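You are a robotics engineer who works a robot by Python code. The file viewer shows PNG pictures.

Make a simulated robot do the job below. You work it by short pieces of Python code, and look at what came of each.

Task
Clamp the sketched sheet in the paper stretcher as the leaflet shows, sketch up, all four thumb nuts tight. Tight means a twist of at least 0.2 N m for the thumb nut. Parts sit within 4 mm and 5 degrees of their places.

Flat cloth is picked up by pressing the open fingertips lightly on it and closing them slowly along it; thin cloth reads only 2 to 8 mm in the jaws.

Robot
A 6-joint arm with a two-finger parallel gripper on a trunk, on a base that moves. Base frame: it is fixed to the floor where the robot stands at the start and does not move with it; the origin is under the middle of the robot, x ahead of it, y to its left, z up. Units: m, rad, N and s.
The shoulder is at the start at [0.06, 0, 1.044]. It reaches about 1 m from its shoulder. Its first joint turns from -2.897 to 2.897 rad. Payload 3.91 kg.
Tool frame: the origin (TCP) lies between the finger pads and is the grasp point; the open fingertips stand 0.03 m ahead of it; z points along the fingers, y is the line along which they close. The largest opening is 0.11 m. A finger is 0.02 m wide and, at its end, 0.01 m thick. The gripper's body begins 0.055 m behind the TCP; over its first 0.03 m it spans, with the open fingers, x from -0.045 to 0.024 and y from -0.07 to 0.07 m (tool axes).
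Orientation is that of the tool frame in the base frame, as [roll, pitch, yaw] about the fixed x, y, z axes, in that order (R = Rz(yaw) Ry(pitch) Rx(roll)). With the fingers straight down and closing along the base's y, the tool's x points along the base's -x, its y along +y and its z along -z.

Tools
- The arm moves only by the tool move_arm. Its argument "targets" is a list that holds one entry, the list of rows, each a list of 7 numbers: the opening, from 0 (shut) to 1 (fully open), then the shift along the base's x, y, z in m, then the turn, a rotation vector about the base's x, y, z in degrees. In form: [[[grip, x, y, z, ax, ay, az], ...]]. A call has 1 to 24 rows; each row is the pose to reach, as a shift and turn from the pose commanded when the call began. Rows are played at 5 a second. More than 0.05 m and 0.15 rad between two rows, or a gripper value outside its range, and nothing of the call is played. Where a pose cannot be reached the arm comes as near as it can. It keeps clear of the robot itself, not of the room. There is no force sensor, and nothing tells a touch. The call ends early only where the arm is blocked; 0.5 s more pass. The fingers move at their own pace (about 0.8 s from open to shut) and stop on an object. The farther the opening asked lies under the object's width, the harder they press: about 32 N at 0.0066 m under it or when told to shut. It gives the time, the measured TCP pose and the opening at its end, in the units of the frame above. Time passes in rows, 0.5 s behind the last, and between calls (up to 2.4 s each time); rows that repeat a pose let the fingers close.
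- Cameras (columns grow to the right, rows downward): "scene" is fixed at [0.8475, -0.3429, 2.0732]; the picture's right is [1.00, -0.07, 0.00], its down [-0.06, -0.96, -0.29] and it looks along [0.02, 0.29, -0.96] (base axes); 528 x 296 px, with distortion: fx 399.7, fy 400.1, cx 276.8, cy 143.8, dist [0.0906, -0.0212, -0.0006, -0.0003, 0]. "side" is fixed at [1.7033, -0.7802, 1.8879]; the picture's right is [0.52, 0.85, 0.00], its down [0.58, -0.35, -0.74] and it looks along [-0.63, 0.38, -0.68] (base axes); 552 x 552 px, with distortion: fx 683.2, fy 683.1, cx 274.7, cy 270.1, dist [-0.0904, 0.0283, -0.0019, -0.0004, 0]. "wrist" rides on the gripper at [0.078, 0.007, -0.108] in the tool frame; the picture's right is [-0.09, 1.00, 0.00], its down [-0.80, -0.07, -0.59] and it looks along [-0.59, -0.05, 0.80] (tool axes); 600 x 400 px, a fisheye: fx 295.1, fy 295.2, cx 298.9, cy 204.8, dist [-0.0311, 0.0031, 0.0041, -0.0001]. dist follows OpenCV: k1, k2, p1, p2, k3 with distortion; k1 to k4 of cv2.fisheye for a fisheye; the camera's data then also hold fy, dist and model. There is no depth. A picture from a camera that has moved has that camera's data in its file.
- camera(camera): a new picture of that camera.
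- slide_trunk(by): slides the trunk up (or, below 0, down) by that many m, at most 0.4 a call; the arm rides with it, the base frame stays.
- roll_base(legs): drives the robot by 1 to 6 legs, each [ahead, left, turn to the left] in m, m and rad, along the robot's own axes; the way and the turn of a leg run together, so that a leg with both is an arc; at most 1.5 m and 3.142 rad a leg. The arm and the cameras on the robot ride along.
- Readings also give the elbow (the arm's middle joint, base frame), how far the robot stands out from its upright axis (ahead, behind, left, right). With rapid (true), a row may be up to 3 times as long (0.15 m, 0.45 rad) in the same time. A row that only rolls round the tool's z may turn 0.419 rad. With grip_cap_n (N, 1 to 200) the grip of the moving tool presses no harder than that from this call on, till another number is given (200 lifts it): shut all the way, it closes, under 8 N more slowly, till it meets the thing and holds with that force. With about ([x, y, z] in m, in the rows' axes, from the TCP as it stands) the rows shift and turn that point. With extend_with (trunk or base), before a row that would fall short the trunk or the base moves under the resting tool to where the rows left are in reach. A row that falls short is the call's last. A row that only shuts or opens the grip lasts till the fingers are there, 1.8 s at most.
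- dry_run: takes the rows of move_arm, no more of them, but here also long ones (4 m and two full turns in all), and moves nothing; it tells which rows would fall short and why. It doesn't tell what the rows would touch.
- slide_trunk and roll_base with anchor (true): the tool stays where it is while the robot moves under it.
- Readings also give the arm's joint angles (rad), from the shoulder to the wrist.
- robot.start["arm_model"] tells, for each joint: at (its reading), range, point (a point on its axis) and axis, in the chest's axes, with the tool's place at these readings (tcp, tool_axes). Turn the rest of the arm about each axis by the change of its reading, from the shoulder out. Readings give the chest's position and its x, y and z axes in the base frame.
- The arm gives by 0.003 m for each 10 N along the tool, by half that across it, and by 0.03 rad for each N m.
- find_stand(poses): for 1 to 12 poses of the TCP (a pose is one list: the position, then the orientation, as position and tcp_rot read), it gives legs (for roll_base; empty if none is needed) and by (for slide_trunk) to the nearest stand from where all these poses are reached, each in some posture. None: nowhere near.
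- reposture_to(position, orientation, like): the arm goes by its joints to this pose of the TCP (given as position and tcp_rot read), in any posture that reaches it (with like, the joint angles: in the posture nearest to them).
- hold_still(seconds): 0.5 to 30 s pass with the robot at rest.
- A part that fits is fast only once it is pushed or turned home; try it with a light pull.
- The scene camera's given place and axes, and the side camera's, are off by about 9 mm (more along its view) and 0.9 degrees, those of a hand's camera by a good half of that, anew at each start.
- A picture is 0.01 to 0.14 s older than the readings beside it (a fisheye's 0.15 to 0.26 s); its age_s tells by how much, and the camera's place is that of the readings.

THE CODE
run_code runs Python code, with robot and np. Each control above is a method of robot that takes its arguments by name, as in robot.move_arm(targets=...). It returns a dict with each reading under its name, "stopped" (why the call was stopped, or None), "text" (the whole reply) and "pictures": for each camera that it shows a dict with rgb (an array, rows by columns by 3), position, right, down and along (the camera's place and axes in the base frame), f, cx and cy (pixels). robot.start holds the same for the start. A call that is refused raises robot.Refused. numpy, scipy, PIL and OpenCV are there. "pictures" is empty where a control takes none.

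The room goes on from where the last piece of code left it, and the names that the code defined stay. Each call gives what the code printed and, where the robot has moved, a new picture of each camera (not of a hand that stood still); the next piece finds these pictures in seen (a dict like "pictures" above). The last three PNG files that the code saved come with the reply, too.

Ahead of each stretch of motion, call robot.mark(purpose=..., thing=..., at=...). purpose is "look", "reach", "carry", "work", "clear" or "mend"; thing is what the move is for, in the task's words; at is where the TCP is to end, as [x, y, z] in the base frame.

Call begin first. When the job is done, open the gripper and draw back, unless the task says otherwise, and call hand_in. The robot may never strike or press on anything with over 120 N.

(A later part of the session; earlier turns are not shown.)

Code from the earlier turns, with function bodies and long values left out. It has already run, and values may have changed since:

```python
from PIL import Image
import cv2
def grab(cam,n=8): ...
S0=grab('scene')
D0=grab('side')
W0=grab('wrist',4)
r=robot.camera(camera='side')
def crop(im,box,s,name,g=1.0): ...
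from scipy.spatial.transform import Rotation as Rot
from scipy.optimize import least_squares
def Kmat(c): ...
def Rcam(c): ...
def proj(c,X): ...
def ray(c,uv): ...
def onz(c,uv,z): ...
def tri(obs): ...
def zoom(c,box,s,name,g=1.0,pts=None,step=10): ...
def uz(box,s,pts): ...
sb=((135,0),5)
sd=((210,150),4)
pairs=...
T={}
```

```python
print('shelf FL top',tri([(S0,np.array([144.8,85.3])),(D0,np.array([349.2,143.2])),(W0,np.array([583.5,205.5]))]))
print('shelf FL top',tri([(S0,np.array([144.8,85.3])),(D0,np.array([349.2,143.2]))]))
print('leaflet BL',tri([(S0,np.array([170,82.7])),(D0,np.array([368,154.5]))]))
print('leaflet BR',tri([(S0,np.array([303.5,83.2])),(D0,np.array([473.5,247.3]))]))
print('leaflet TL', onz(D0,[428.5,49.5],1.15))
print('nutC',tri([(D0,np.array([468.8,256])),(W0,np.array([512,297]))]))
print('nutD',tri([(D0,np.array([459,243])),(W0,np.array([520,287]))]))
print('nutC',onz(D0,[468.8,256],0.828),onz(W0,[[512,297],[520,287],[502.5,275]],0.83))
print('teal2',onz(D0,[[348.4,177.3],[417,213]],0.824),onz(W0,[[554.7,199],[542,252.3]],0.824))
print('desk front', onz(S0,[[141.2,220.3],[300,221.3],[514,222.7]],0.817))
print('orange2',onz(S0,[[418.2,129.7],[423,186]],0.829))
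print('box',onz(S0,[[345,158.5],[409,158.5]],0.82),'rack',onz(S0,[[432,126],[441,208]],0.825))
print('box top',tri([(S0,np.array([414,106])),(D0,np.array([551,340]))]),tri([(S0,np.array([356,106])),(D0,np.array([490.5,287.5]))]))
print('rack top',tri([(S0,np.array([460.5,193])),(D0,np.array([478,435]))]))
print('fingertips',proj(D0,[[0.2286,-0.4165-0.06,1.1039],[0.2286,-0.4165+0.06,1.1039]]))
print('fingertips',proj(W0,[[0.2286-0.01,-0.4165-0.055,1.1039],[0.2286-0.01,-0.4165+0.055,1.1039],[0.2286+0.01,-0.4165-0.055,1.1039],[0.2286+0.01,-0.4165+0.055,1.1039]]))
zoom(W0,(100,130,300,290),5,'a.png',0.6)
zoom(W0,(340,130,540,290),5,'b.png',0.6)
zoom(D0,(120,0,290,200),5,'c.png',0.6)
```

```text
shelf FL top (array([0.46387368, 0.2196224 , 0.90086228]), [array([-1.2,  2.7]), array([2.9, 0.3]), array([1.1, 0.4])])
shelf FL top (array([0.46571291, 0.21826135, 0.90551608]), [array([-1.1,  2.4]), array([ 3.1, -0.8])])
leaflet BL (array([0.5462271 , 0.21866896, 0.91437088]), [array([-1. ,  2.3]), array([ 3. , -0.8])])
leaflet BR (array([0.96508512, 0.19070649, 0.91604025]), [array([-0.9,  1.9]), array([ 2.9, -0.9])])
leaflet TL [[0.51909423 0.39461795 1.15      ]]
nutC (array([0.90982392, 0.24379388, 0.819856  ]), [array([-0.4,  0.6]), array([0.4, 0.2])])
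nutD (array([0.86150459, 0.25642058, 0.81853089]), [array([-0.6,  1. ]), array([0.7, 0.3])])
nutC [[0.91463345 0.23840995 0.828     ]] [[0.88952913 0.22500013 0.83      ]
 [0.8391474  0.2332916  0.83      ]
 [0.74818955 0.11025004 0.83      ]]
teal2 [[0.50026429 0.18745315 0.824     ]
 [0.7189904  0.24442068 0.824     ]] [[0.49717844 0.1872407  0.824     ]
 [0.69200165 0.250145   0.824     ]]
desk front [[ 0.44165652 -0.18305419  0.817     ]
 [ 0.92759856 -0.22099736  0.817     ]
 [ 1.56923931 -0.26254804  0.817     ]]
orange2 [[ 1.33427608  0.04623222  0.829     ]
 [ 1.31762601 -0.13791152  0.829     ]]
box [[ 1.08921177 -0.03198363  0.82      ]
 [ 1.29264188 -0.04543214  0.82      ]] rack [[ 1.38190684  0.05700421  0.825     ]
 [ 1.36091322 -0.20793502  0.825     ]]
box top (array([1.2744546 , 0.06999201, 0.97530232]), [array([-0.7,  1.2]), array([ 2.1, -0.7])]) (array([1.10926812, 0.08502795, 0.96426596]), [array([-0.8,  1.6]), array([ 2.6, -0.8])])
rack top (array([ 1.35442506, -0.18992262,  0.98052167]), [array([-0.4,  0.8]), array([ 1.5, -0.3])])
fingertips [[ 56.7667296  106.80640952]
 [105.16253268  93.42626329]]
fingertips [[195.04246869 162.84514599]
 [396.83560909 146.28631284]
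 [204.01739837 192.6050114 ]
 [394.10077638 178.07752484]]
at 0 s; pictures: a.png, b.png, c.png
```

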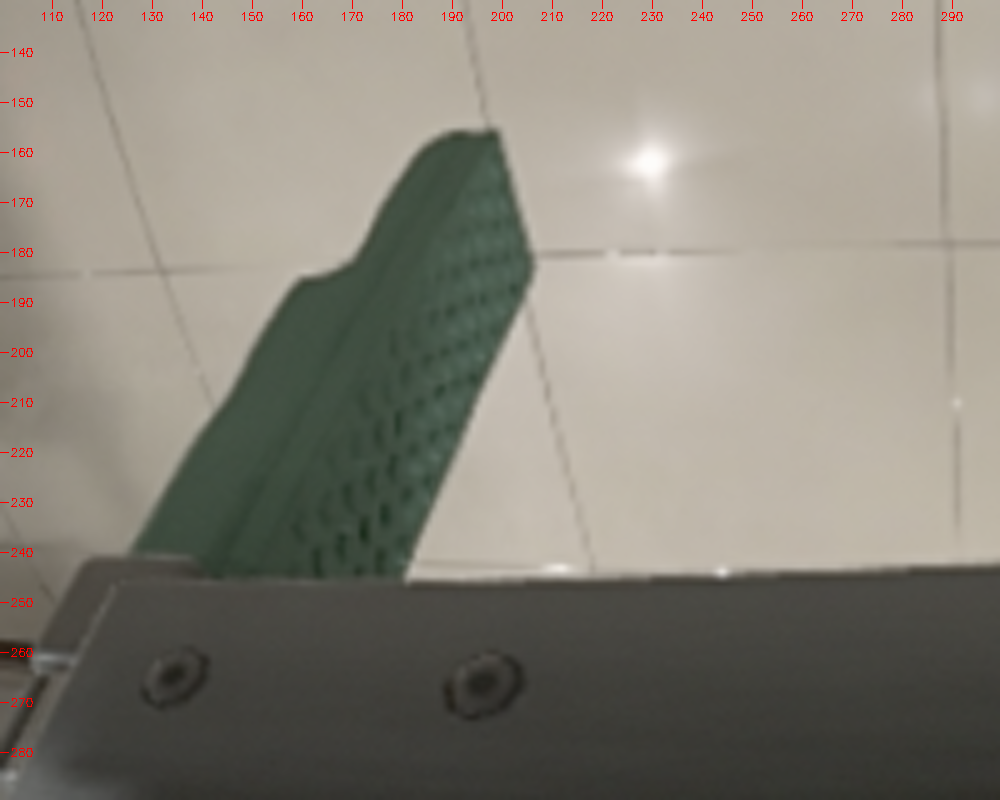

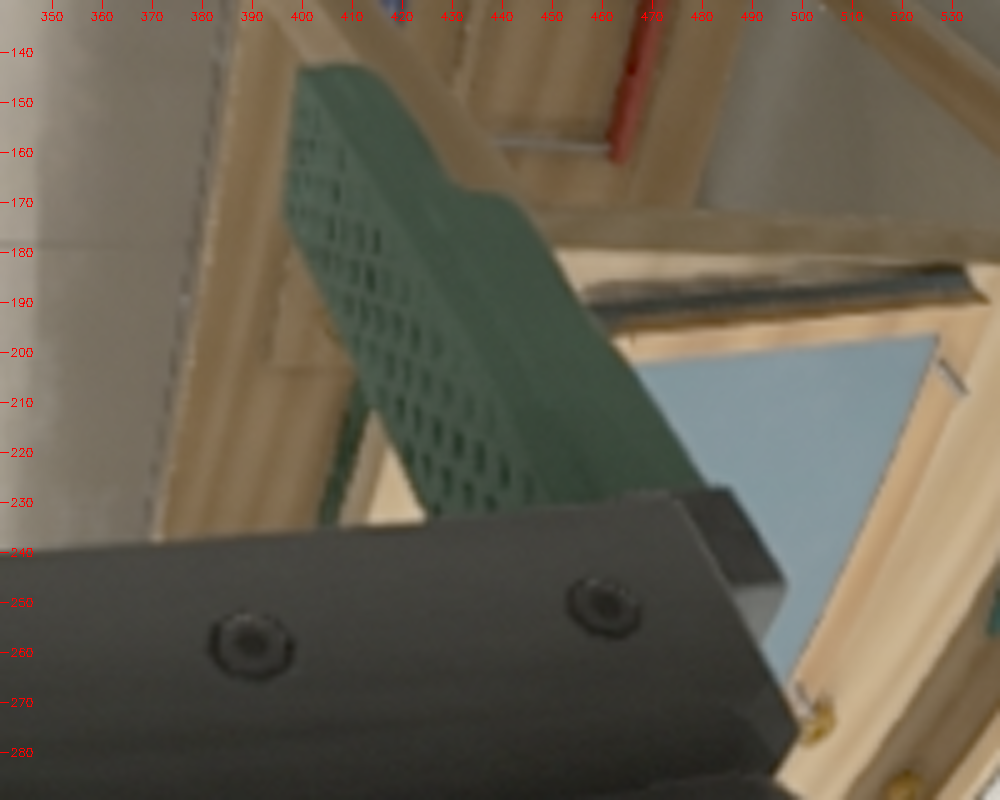

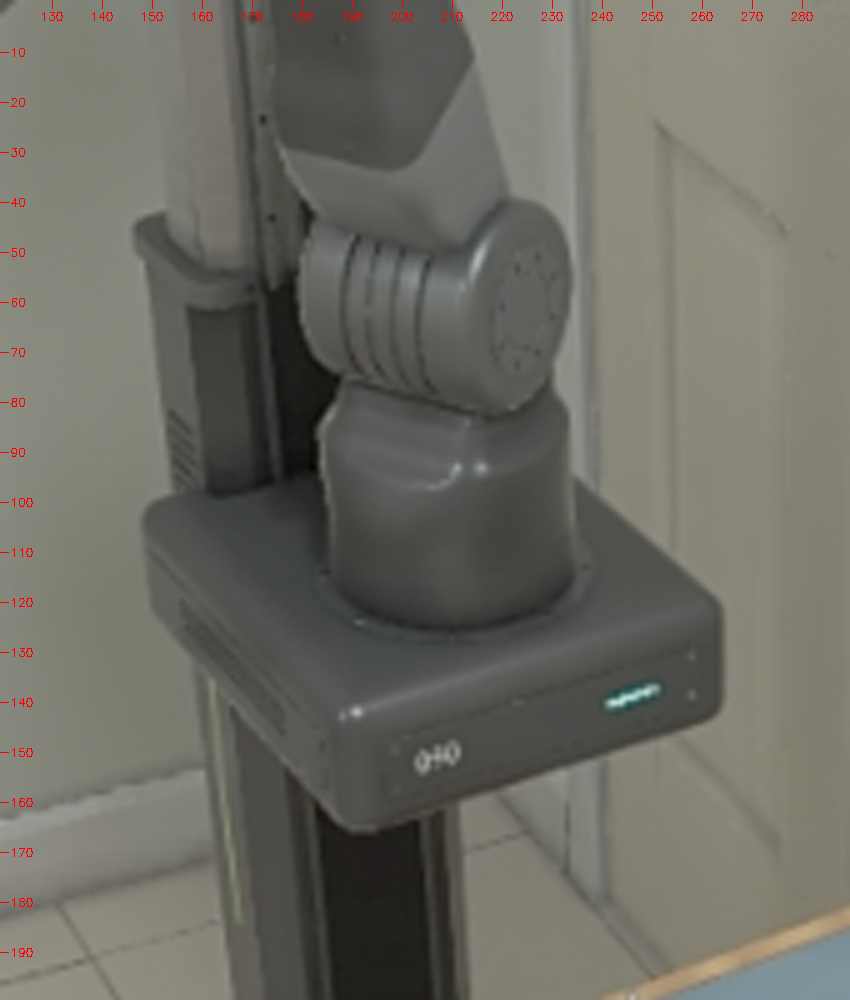

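```python
print('floor obstacles',onz(W0,[[75,72],[0,110],[105,262],[68,250],[60,270],[22,350]],0.02))
print('side view floor',onz(D0,[[0,551],[0,300],[200,551],[244,410]],0.0))
print('scene floor',onz(S0,[[0,295],[260,295],[527,295]],0.0))
AM=robot.start['arm_model']
q0=np.array(AM['at']); PT=np.array(AM['point']); AX=np.array(AM['axis']); RNG=np.array(AM['range'])
Rt0=np.array(AM['tool_axes']).T; pt0=np.array(AM['tcp'])
ACT=[0,1,3,4,5,6]
def fk(q,full=False):
    R=np.eye(3);p=np.zeros(3); pts=[]
    for i in ACT:
        pts.append(R@PT[i]+p)
        Ri=Rot.from_rotvec(AX[i]/np.linalg.norm(AX[i])*(q[i]-q0[i])).as_matrix()
        p=p+R@(PT[i]-Ri@PT[i]); R=R@Ri
    if full: return R@pt0+p,R@Rt0,np.array(pts)
    return R@pt0+p,R@Rt0
def chest(x,y,h,z=1.0435): return np.array([x,y,z]),Rot.from_euler('z',h).as_matrix()
def ik(p,R,ch,qi):
    pc=ch[1].T@(np.asarray(p)-ch[0]); Rc=ch[1].T@R
    def f(x):
        q=np.zeros(7);q[ACT]=x; a,b=fk(q)
        return np.r_[a-pc,0.3*Rot.from_matrix(b@Rc.T).as_rotvec()]
    x0=np.clip(np.array(qi)[ACT],RNG[ACT,0]+1e-3,RNG[ACT,1]-1e-3)
    s=least_squares(f,x0,bounds=(RNG[ACT,0],RNG[ACT,1]),xtol=1e-6,ftol=1e-8,max_nfev=60)
    q=np.zeros(7);q[ACT]=s.x
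    return q,np.linalg.norm(s.fun)
def ikall(p,R,ch,n=30):
    out=[];rs=np.random.RandomState(0)
    for i in range(n):
        q,e=ik(p,R,ch,RNG[:,0]+rs.rand(7)*(RNG[:,1]-RNG[:,0]))
        if e<1e-3 and not any(np.abs(q-o).max()<0.05 for o in out): out.append(q)
    return np.round(out,2)
def Rtool(z,x):
    z=np.array(z,float);z/=np.linalg.norm(z);x=np.array(x,float);x-=z*(x@z);x/=np.linalg.norm(x)
    return np.c_[x,np.cross(z,x),z]
def dirv(head,pitch):
    h,p=np.radians([head,pitch]);return np.array([np.cos(h)*np.cos(p),np.sin(h)*np.cos(p),-np.sin(p)])
for st in [(0.75,-0.85,1.5),(0.55,-0.75,1.0),(0.45,-0.62,0.7)]:
    ch=chest(*st);print(st)
    for xs in (1,-1):
        print(xs,'grasp',ikall([0.87,-0.215,0.836],Rtool(dirv(85.4,0),[xs,0,0]),ch,14).tolist())
        print(xs,'place',ikall([0.6,-0.12,0.89],Rtool(dirv(91,13),[xs,0,0]),ch,14).tolist())
```

```text
floor obstacles [[ 0.1286114  -1.52581066  0.02      ]
 [ 0.11109854 -2.35354441  0.02      ]
 [ 1.45224771 -1.99642195  0.02      ]
 [ 1.32933216 -2.36414416  0.02      ]
 [ 1.58582391 -2.7136253   0.02      ]
 [ 5.14441781 -8.21799767  0.02      ]]
side view floor [[ 5.58570610e-01 -1.00826929e+00  2.22044605e-16]
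 [-4.67741613e-01 -7.27866799e-01  0.00000000e+00]
 [ 8.50120587e-01 -5.09598538e-01  0.00000000e+00]
 [ 4.86357108e-01 -1.58590160e-01  0.00000000e+00]]
scene floor [[-0.45127137 -0.37156308  0.        ]
 [ 0.75768494 -0.47415206  0.        ]
 [ 2.01279442 -0.54135268  0.        ]]
(0.75, -0.85, 1.5)
1 grasp [[0.02, 1.32, 0.0, 1.76, -0.01, -1.51, -1.57], [0.35, 1.31, 0.0, 1.7, 2.79, 1.45, 1.62]]
1 place [[-0.49, 1.1, 0.0, 1.45, 0.55, -0.82, -1.87]]
-1 grasp [[0.02, 1.32, 0.0, 1.76, -0.01, -1.51, 1.57], [0.35, 1.31, 0.0, 1.7, 2.79, 1.45, -1.52]]
-1 place [[-0.49, 1.1, 0.0, 1.45, 0.55, -0.82, 1.27]]
(0.55, -0.75, 1.0)
1 grasp [[0.06, 1.33, 0.0, 1.82, -0.55, -1.58, -1.57], [0.31, 1.3, 0.0, 1.62, 2.32, 1.41, 1.74]]
1 place [[-0.68, 1.05, 0.0, 1.86, 0.1, -1.12, -1.59]]
-1 grasp [[0.31, 1.3, 0.0, 1.62, 2.32, 1.41, -1.4], [0.06, 1.33, 0.0, 1.82, -0.55, -1.58, 1.57]]
-1 place [[-0.68, 1.05, 0.0, 1.86, 0.1, -1.12, 1.55]]
(0.45, -0.62, 0.7)
1 grasp [[0.18, 1.33, 0.0, 1.86, -0.98, -1.6, -1.61], [0.34, 1.29, 0.0, 1.58, 1.99, 1.46, 1.82]]
1 place [[-0.71, 1.08, 0.0, 2.18, -0.18, -1.46, -1.59], [-0.29, 1.05, 0.0, 2.05, 2.53, 1.31, 1.6]]
-1 grasp [[0.34, 1.29, 0.0, 1.58, 1.99, 1.46, -1.32], [0.18, 1.33, 0.0, 1.86, -0.98, -1.6, 1.53]]
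-1 place [[-0.29, 1.05, 0.0, 2.05, 2.53, 1.31, -1.54], [-0.71, 1.08, 0.0, 2.18, -0.18, -1.46, 1.55]]
at 0 s; pictures: none, as the robot has not moved
```

```python
from scipy.spatial.transform import Slerp
def interp(p0,R0,p1,R1,n):
    s=Slerp([0,1],Rot.from_matrix([R0,R1]))
    return [(np.array(p0)+(np.array(p1)-p0)*t,s(t).as_matrix()) for t in np.linspace(0,1,n+1)[1:]]
def track(ch,q,poses,n=8,show=True):
    a,b=fk(q); p=ch[0]+ch[1]@a; R=ch[1]@b
    for name,p1,R1 in poses:
        em=0;dm=0;j6=9
        for pp,RR in interp(p,R,p1,R1,n):
            qn,e=ik(pp,RR,ch,q); em=max(em,e); dm=max(dm,np.abs(qn-q).max()); q=qn; j6=min(j6,abs(q[5]))
        p,R=np.array(p1),R1
        if show: print(name,np.round(q[ACT],2),'err %.4f step %.2f minJ6 %.2f'%(em,dm,j6))
    return q
for st in [(0.38,-0.60,0.8),(0.42,-0.62,0.9)]:
    ch=chest(*st);print(st)
    q=track(ch,q0,[('look',[0.85,-0.42,0.97],Rtool(dirv(80,25),[-1,0,0])),('pre',[0.865,-0.28,0.84],Rtool(dirv(85.4,0),[-1,0,0])),
    ('grasp',[0.87,-0.22,0.836],Rtool(dirv(85.4,0),[-1,0,0])),('over',[0.6,-0.12,0.93],Rtool(dirv(91,5),[-1,0,0])),('place',[0.6,-0.125,0.885],Rtool(dirv(91,13),[-1,0,0])),
    ('up',[0.65,-0.17,1.0],Rtool(dirv(91,50),[-1,0,0])),
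    ('teal1',[0.89,0.02,0.85],Rtool([0,0,-1],[-1,0,0])),('teal1 place',[0.58,-0.115,0.875],Rtool([0,0,-1],[-1,0,0])),
    ])
    print(ikall([0.505,0.19,0.845],Rtool(dirv(15,30),[0,0,1]),ch,14))
    print(ikall([0.495,0.065,0.867],Rtool(dirv(1,30),[0,0,1]),ch,14))
```

```text
(0.38, -0.6, 0.8)
look [ 0.88  0.72  1.7   1.34  1.19 -0.85] err 0.0000 step 0.22 minJ6 1.19
pre [ 0.66  1.28  1.46  1.77  1.49 -1.18] err 0.0000 step 0.07 minJ6 1.21
grasp [ 0.55  1.29  1.41  1.87  1.43 -1.15] err 0.0000 step 0.01 minJ6 1.43
over [ 0.04  1.    1.99  2.29  1.38 -1.45] err 0.0000 step 0.09 minJ6 1.38
place [ 0.04  1.05  1.97  2.29  1.27 -1.48] err 0.0000 step 0.01 minJ6 1.27
up [-0.15  0.4   1.83  0.93  0.5   0.19] err 0.0000 step 0.32 minJ6 0.50
teal1 [-0.18  1.33  0.5   0.    1.31  0.97] err 0.0000 step 0.29 minJ6 0.52
teal1 place [-0.56  0.78  1.65  0.    0.71  1.36] err 0.0000 step 0.22 minJ6 0.71
[[-0.93  1.41  0.    0.83 -1.2   1.18 -1.  ]
 [-0.86  1.36  0.    0.59  2.02 -1.24  1.82]]
[[-0.99  1.22  0.    1.22 -1.08  1.3  -0.72]
 [-0.89  1.18  0.    0.95  2.07 -1.37  2.11]]
(0.42, -0.62, 0.9)
look [ 0.95  0.68  1.8   1.38  1.16 -0.91] err 0.0000 step 0.23 minJ6 1.16
pre [ 0.72  1.27  1.55  1.82  1.49 -1.26] err 0.0000 step 0.08 minJ6 1.19
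grasp [ 0.6   1.29  1.49  1.93  1.44 -1.23] err 0.0000 step 0.02 minJ6 1.44
over [ 0.03  1.01  2.02  2.41  1.4  -1.49] err 0.0000 step 0.10 minJ6 1.40
place [ 0.03  1.06  2.01  2.41  1.29 -1.52] err 0.0000 step 0.01 minJ6 1.29
up [-0.16  0.38  1.86  0.91  0.42  0.3 ] err 0.0000 step 0.39 minJ6 0.42
teal1 [-0.13  1.3   0.56  0.    1.28  1.03] err 0.0000 step 0.27 minJ6 0.45
teal1 place [-0.54  0.78  1.63  0.    0.72  1.44] err 0.0000 step 0.21 minJ6 0.72
[[-0.88  1.46  0.    0.7  -1.15  1.25 -1.07]
 [-0.8   1.41  0.    0.47  2.05 -1.3   1.78]]
[[-0.94  1.26  0.    1.11 -1.03  1.36 -0.76]
 [-0.84  1.22  0.    0.86  2.1  -1.44  2.09]]
at 0 s; pictures: none, as the robot has not moved
```

```python
ST={'r':robot.start}
def pose(r=None):
    r=r or ST['r']
    return np.array(r['position'],float),Rot.from_euler('xyz',r['tcp_rot']).as_matrix()
def show(r):
    print({k:r[k] for k in ('stopped','time','position','tcp_rot','grip_width','joint angles','robot x, y, heading') if k in r})
robot.mark(purpose='reach',thing='sketched sheet',at=[0.87,-0.22,0.836])
r=robot.roll_base(legs=[[0.12,-0.72,0.8]]); ST['r']=r
print(r['text'])
```

```text
time: 4.1
position: [0.8449, -0.7255, 1.1326]
tcp_rot: [3.141, 0.0, -2.33]
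grip_width: 0.1101
joint angles: [1.038, 0.353, 0.0, 1.435, 0.0, 1.356, -1.038]
elbow: [0.5285, -0.5838, 1.4644]
trunk travel left (down, up): [-0.459, 0.081]
robot x, y, heading: [0.3897, -0.6061, 0.81]
stands out: [0.335, 0.28, 0.28, 0.485]
chest position: [0.3878, -0.6055, 1.0433]
chest axes: [[0.6883, 0.7255, -0.0001], [-0.7255, 0.6883, 0.0009], [0.0008, -0.0006, 1.0]]
cut short: leg 1
at 4 s; pictures: scene, wrist, side
```

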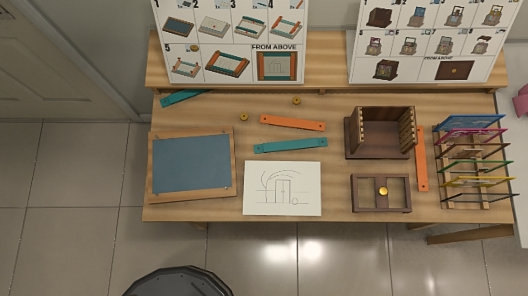

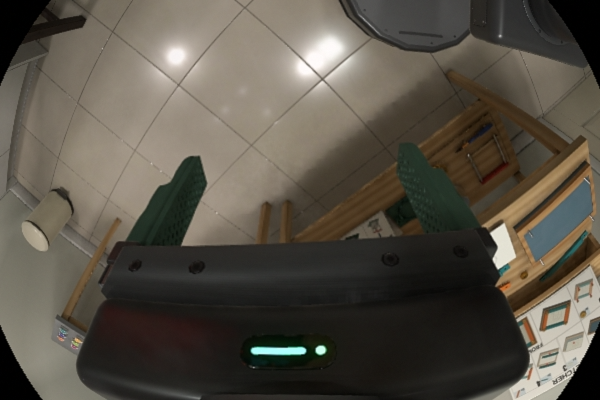

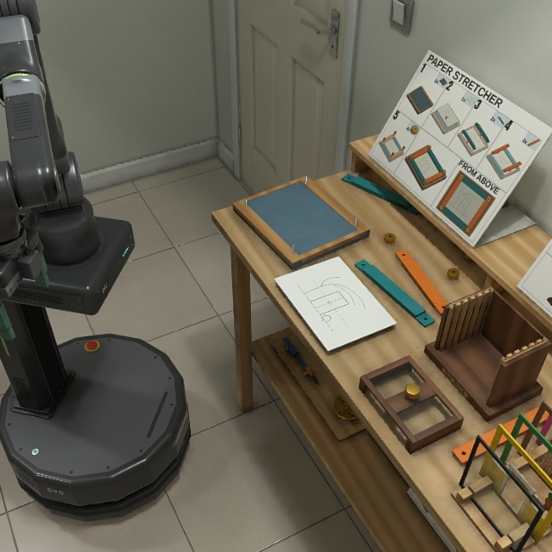

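```python
print(r['stopped'], [k for k in r])
def curch():
    r=ST['r']; return np.array(r['chest position']),np.array(r['chest axes']).T
def mkrows(way,g0=None,v=0.04,w=0.13,ease=True,blend=0.0,base=None):
    """way: list of (p,R,grip[,v]); absolute poses -> list of absolute (p,R,g) rows"""
    p,R=base or pose(); g=ST.get('g',1.0) if g0 is None else g0
    P=[p];Rs=[R];G=[g];L=[0.]
    for wp in way:
        p1,R1,g1=np.array(wp[0],float),wp[1],wp[2]; vv=wp[3] if len(wp)>3 else v
        ang=np.linalg.norm(Rot.from_matrix(R1@Rs[-1].T).as_rotvec())
        L.append(L[-1]+max(np.linalg.norm(p1-P[-1])/vv,ang/w,1e-3 if abs(g1-G[-1])<1e-6 else 1.0))
        P.append(p1);Rs.append(R1);G.append(g1)
    L=np.array(L);P=np.array(P);sl=Slerp(L,Rot.from_matrix(Rs))
    n=max(1,int(np.ceil(L[-1]-1e-6)))
    if ease and n>=3:
        d=np.r_[0.5,np.ones(n-1),0.5]; s=np.cumsum(d)/d.sum()*L[-1]
    else: s=np.arange(1,n+1)/n*L[-1]
    s=np.clip(s,0,L[-1]); out=[]
    for t in s:
        b=min(blend,t,L[-1]-t); ts=np.clip(t+np.linspace(-b,b,5),0,L[-1])
        pp=np.array([np.interp(ts,L,P[:,i]).mean() for i in range(3)])
        out.append((pp,sl(ts).mean().as_matrix(),float(np.interp(t,L,G))))
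    return out
def rel(rows,base):
    p,R=base
    return [[float(np.clip(g,0,1))]+[float(x) for x in (pp-p)]+[float(x) for x in Rot.from_matrix(RR@R.T).as_rotvec(degrees=True)] for pp,RR,g in rows]
def check(rows):
    q=np.array(ST['r']['joint angles']);ch=curch();em=dm=0;j6=9
    for pp,RR,g in rows:
        qn,e=ik(pp,RR,ch,q); em=max(em,e); dm=max(dm,np.abs(qn-q).max()); q=qn; j6=min(j6,abs(q[5]))
    print('rows',len(rows),'end q',np.round(q[ACT],2),'err %.4f step %.2f minJ6 %.2f'%(em,dm,j6)); return em
def play(rows,base=None,**kw):
    base=base or pose()
    n=len(rows); k=int(np.ceil(n/24)); m=int(np.ceil(n/k))
    for i in range(0,n,m):
        part=rows[i:i+m]
        r=robot.move_arm(targets=[rel(part,base)],**kw); ST['r']=r; ST['g']=part[-1][2]; base=(part[-1][0],part[-1][1]); ST['cmd']=base
        if r['stopped'] or 'short' in r['text']:
            print('!!',r['text']); break
    show(r); p,R=pose()
    print('miss mm',np.round((p-base[0])*1e3,1),'deg',np.round(Rot.from_matrix(R@base[1].T).as_rotvec(degrees=True),2))
    return r
def go(way,base=None,kw={},**k):
    rows=mkrows(way,base=base,**k)
    if check(rows)>0.003: print('NOT PLAYED'); return None
    return play(rows,base,**kw)
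V={}
def snap(name,n=4):
    c=grab('wrist',n); c['tp'],c['tR']=pose(); c['gw']=ST['r']['grip_width']; V[name]=c; return c
W0['tp'],W0['tR']=pose(robot.start); W0['gw']=0.11; V['w0']=W0
snap('w1')
r=go([([0.80,-0.40,0.99],Rtool(dirv(92,28),[-1,0,0]),0.8)])
snap('w2'); zoom(V['w2'],(0,0,600,400),2,'a.png',0.8,step=50)
```

```text
None ['stopped', 'text', 'time', 'position', 'tcp_rot', 'grip_width', 'joint angles', 'elbow', 'trunk travel left (down, up)', 'robot x, y, heading', 'stands out', 'chest position', 'chest axes', 'cut short', 'pictures']
rows 12 end q [ 0.8   0.62  1.76  1.2   1.24 -0.73] err 0.0000 step 0.14 minJ6 1.24
{'stopped': None, 'time': 8.1, 'position': [0.7989, -0.3979, 0.9914], 'tcp_rot': [2.057, -0.014, -3.117], 'grip_width': 0.0882, 'joint angles': [0.798, 0.614, 0.0, 1.765, 1.21, 1.239, -0.735], 'robot x, y, heading': [0.3896, -0.6061, 0.81]}
miss mm [-1.1  2.1  1.4] deg [ 0.15 -0.02 -0.15]
at 8 s; pictures: scene, wrist, side, a.png
```

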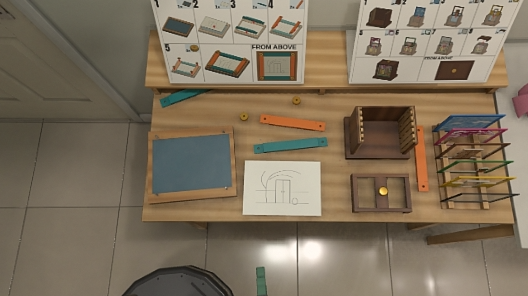

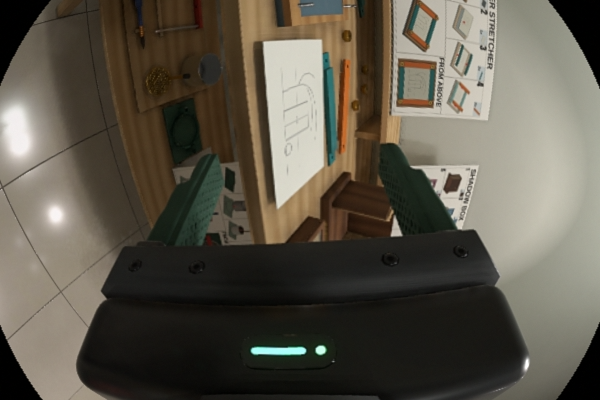

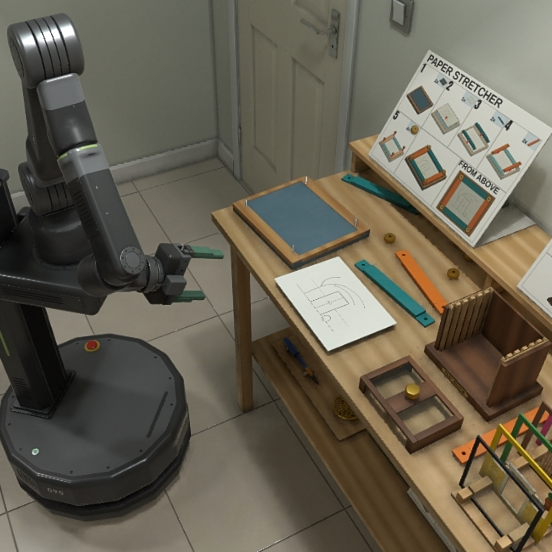

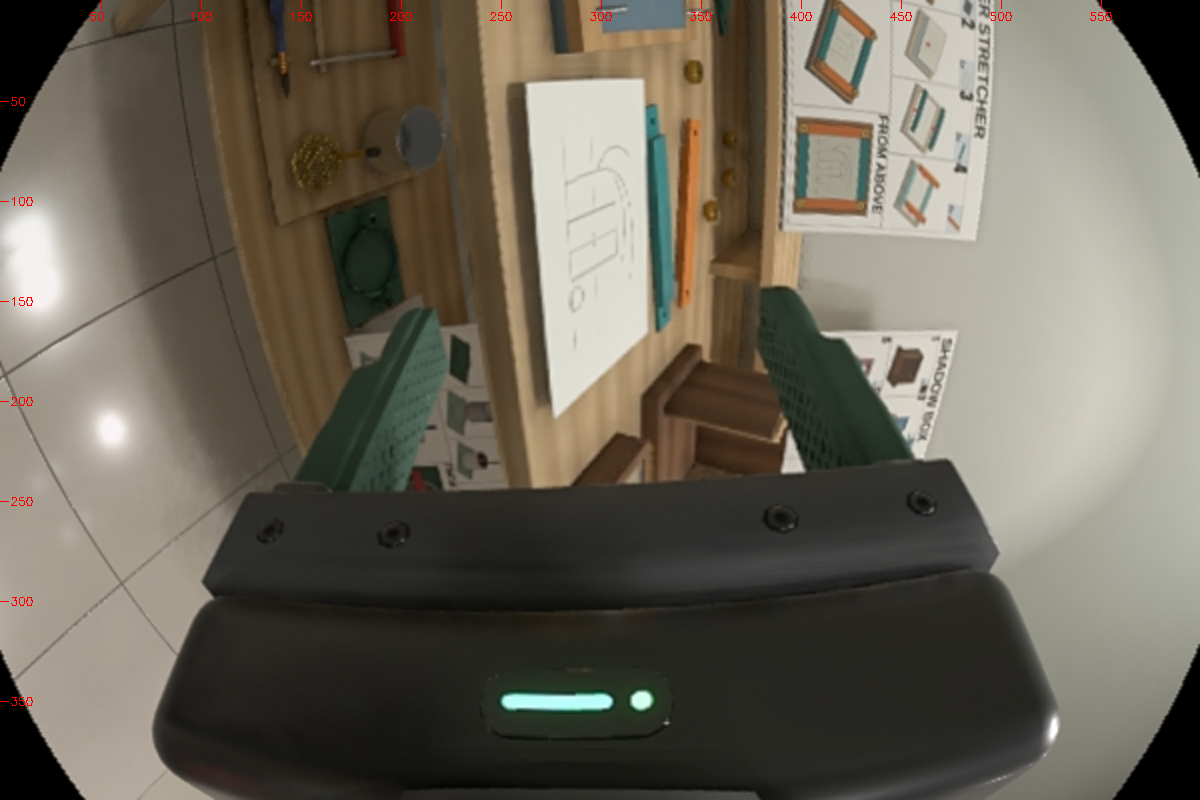

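```python
zoom(V['w2'],(250,0,400,220),5,'a.png',0.8)
zoom(V['w2'],(385,0,505,125),8,'b.png',0.8)
V['D2']=grab('side',4)
r=go([([0.862,-0.305,0.85],Rtool(dirv(85.4,0),[-1*np.sin(np.radians(85.4)),np.cos(np.radians(85.4)),0]),0.3)])
snap('w3'); V['D3']=grab('side',4); V['S3']=grab('scene',4); zoom(V['w3'],(200,0,420,260),4,'c.png',0.7)
```

```text
rows 6 end q [ 0.71  1.25  1.51  1.74  1.51 -1.2 ] err 0.0000 step 0.13 minJ6 1.25
{'stopped': None, 'time': 9.9, 'position': [0.8623, -0.3071, 0.8523], 'tcp_rot': [1.574, -0.001, 3.068], 'grip_width': 0.0332, 'joint angles': [0.714, 1.243, 0.0, 1.511, 1.728, 1.503, -1.189], 'robot x, y, heading': [0.3896, -0.6062, 0.81]}
miss mm [ 0.3 -2.1  2.3] deg [-0.18  0.07  0.38]
at 10 s; pictures: scene, wrist, side, a.png, b.png, c.png
```

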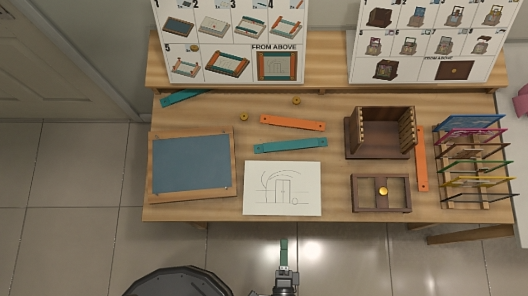

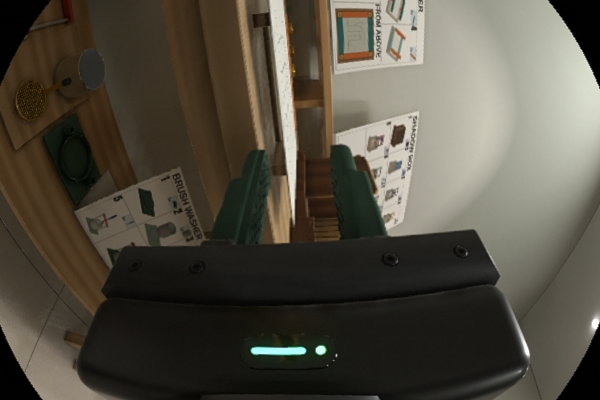

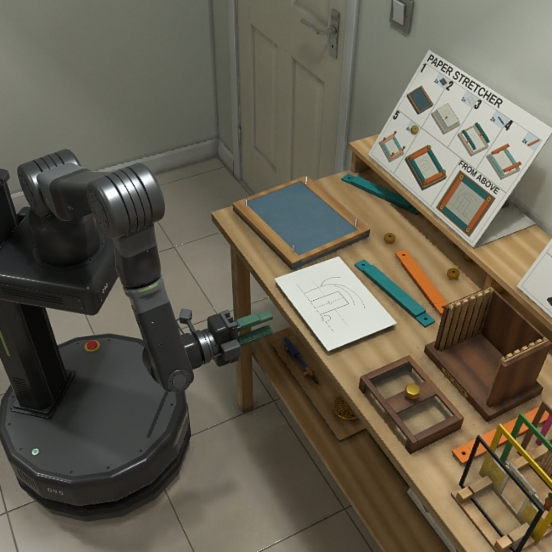

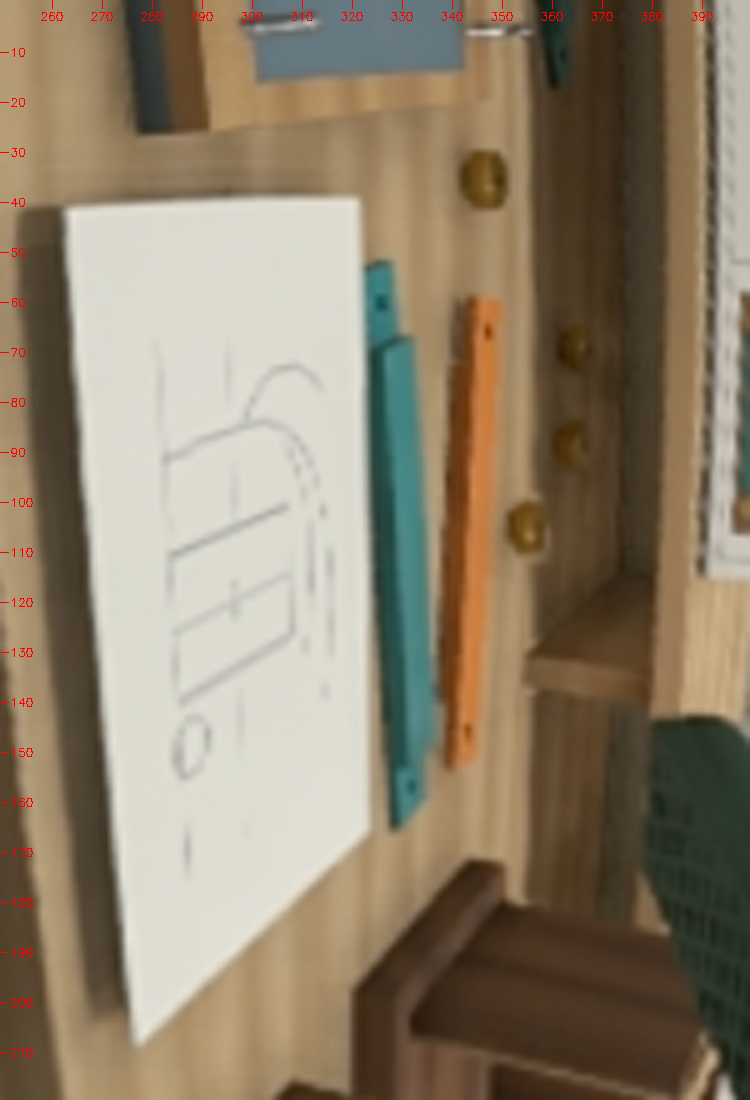

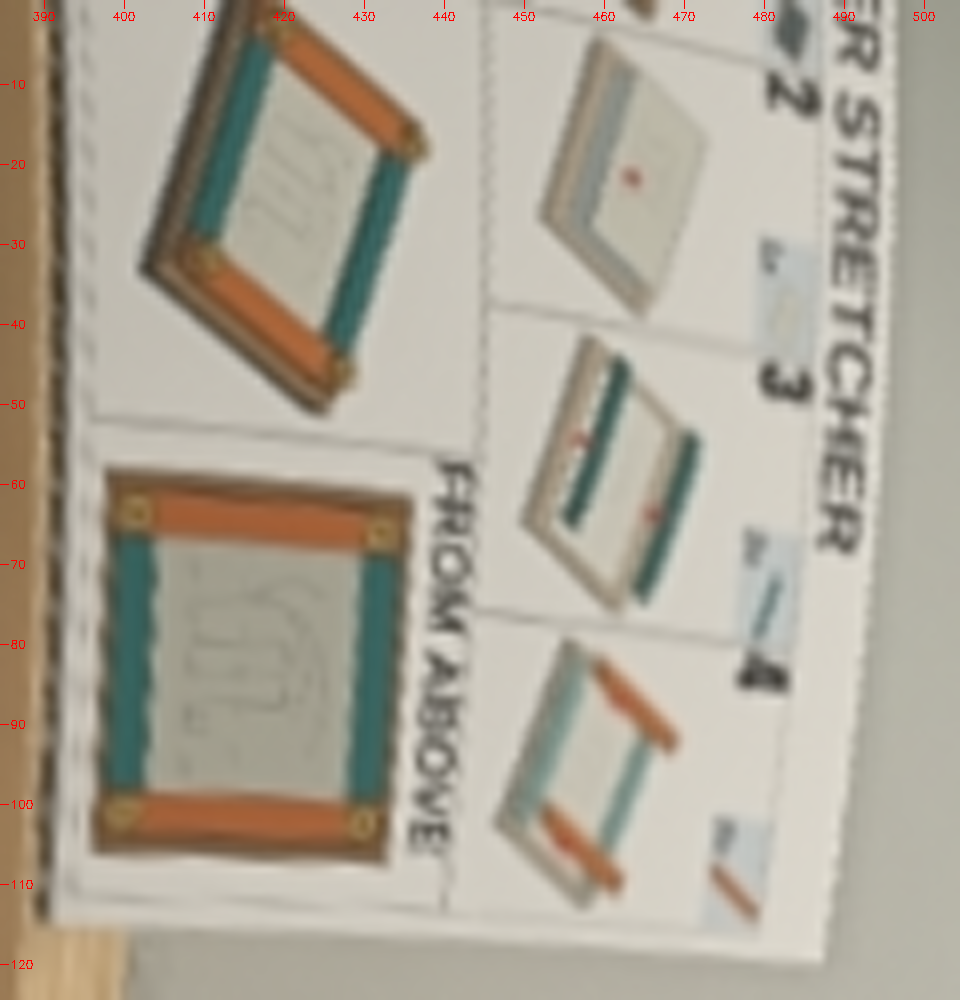

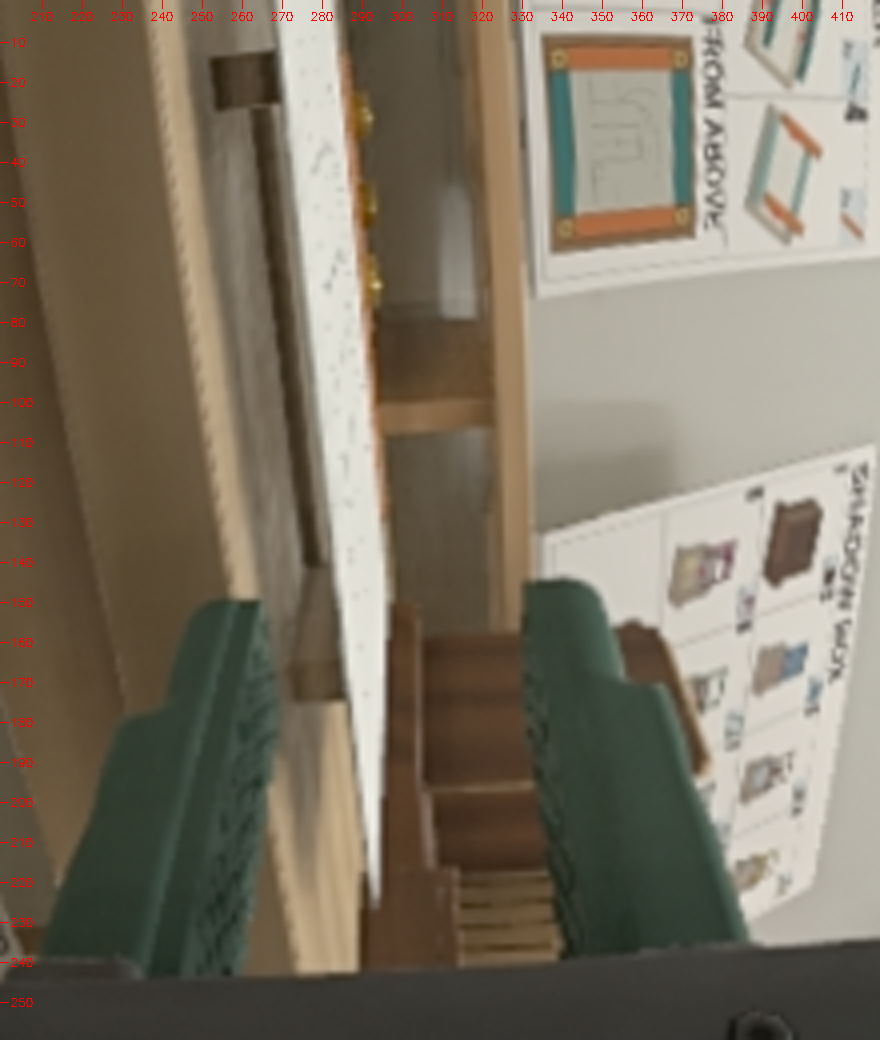

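```python
zoom(V['w1'],(480,130,600,330),5,'a.png',0.8)
zoom(V['w3'],(225,0,345,125),8,'b.png',0.7)
zoom(V['w3'],(235,125,355,250),8,'c.png',0.6)
for k in ['w0','w1','w2','w3']:
    c=V[k]; print(k,np.round(c['tR'].T@(c['position']-c['tp']),4),np.round(Rot.from_matrix(c['tR'].T@Rcam(c).T).as_rotvec(degrees=True),2))
```

```text
w0 [ 0.0777  0.0085 -0.1079] [-27.64 -30.15  91.57]
w1 [ 0.0776  0.0071 -0.1093] [-27.61 -30.08  91.55]
w2 [ 0.0775  0.0075 -0.1077] [-27.66 -30.18  91.56]
w3 [ 0.0774  0.0065 -0.1059] [-27.65 -30.2   91.52]
at 10 s; pictures: a.png, b.png, c.png
```

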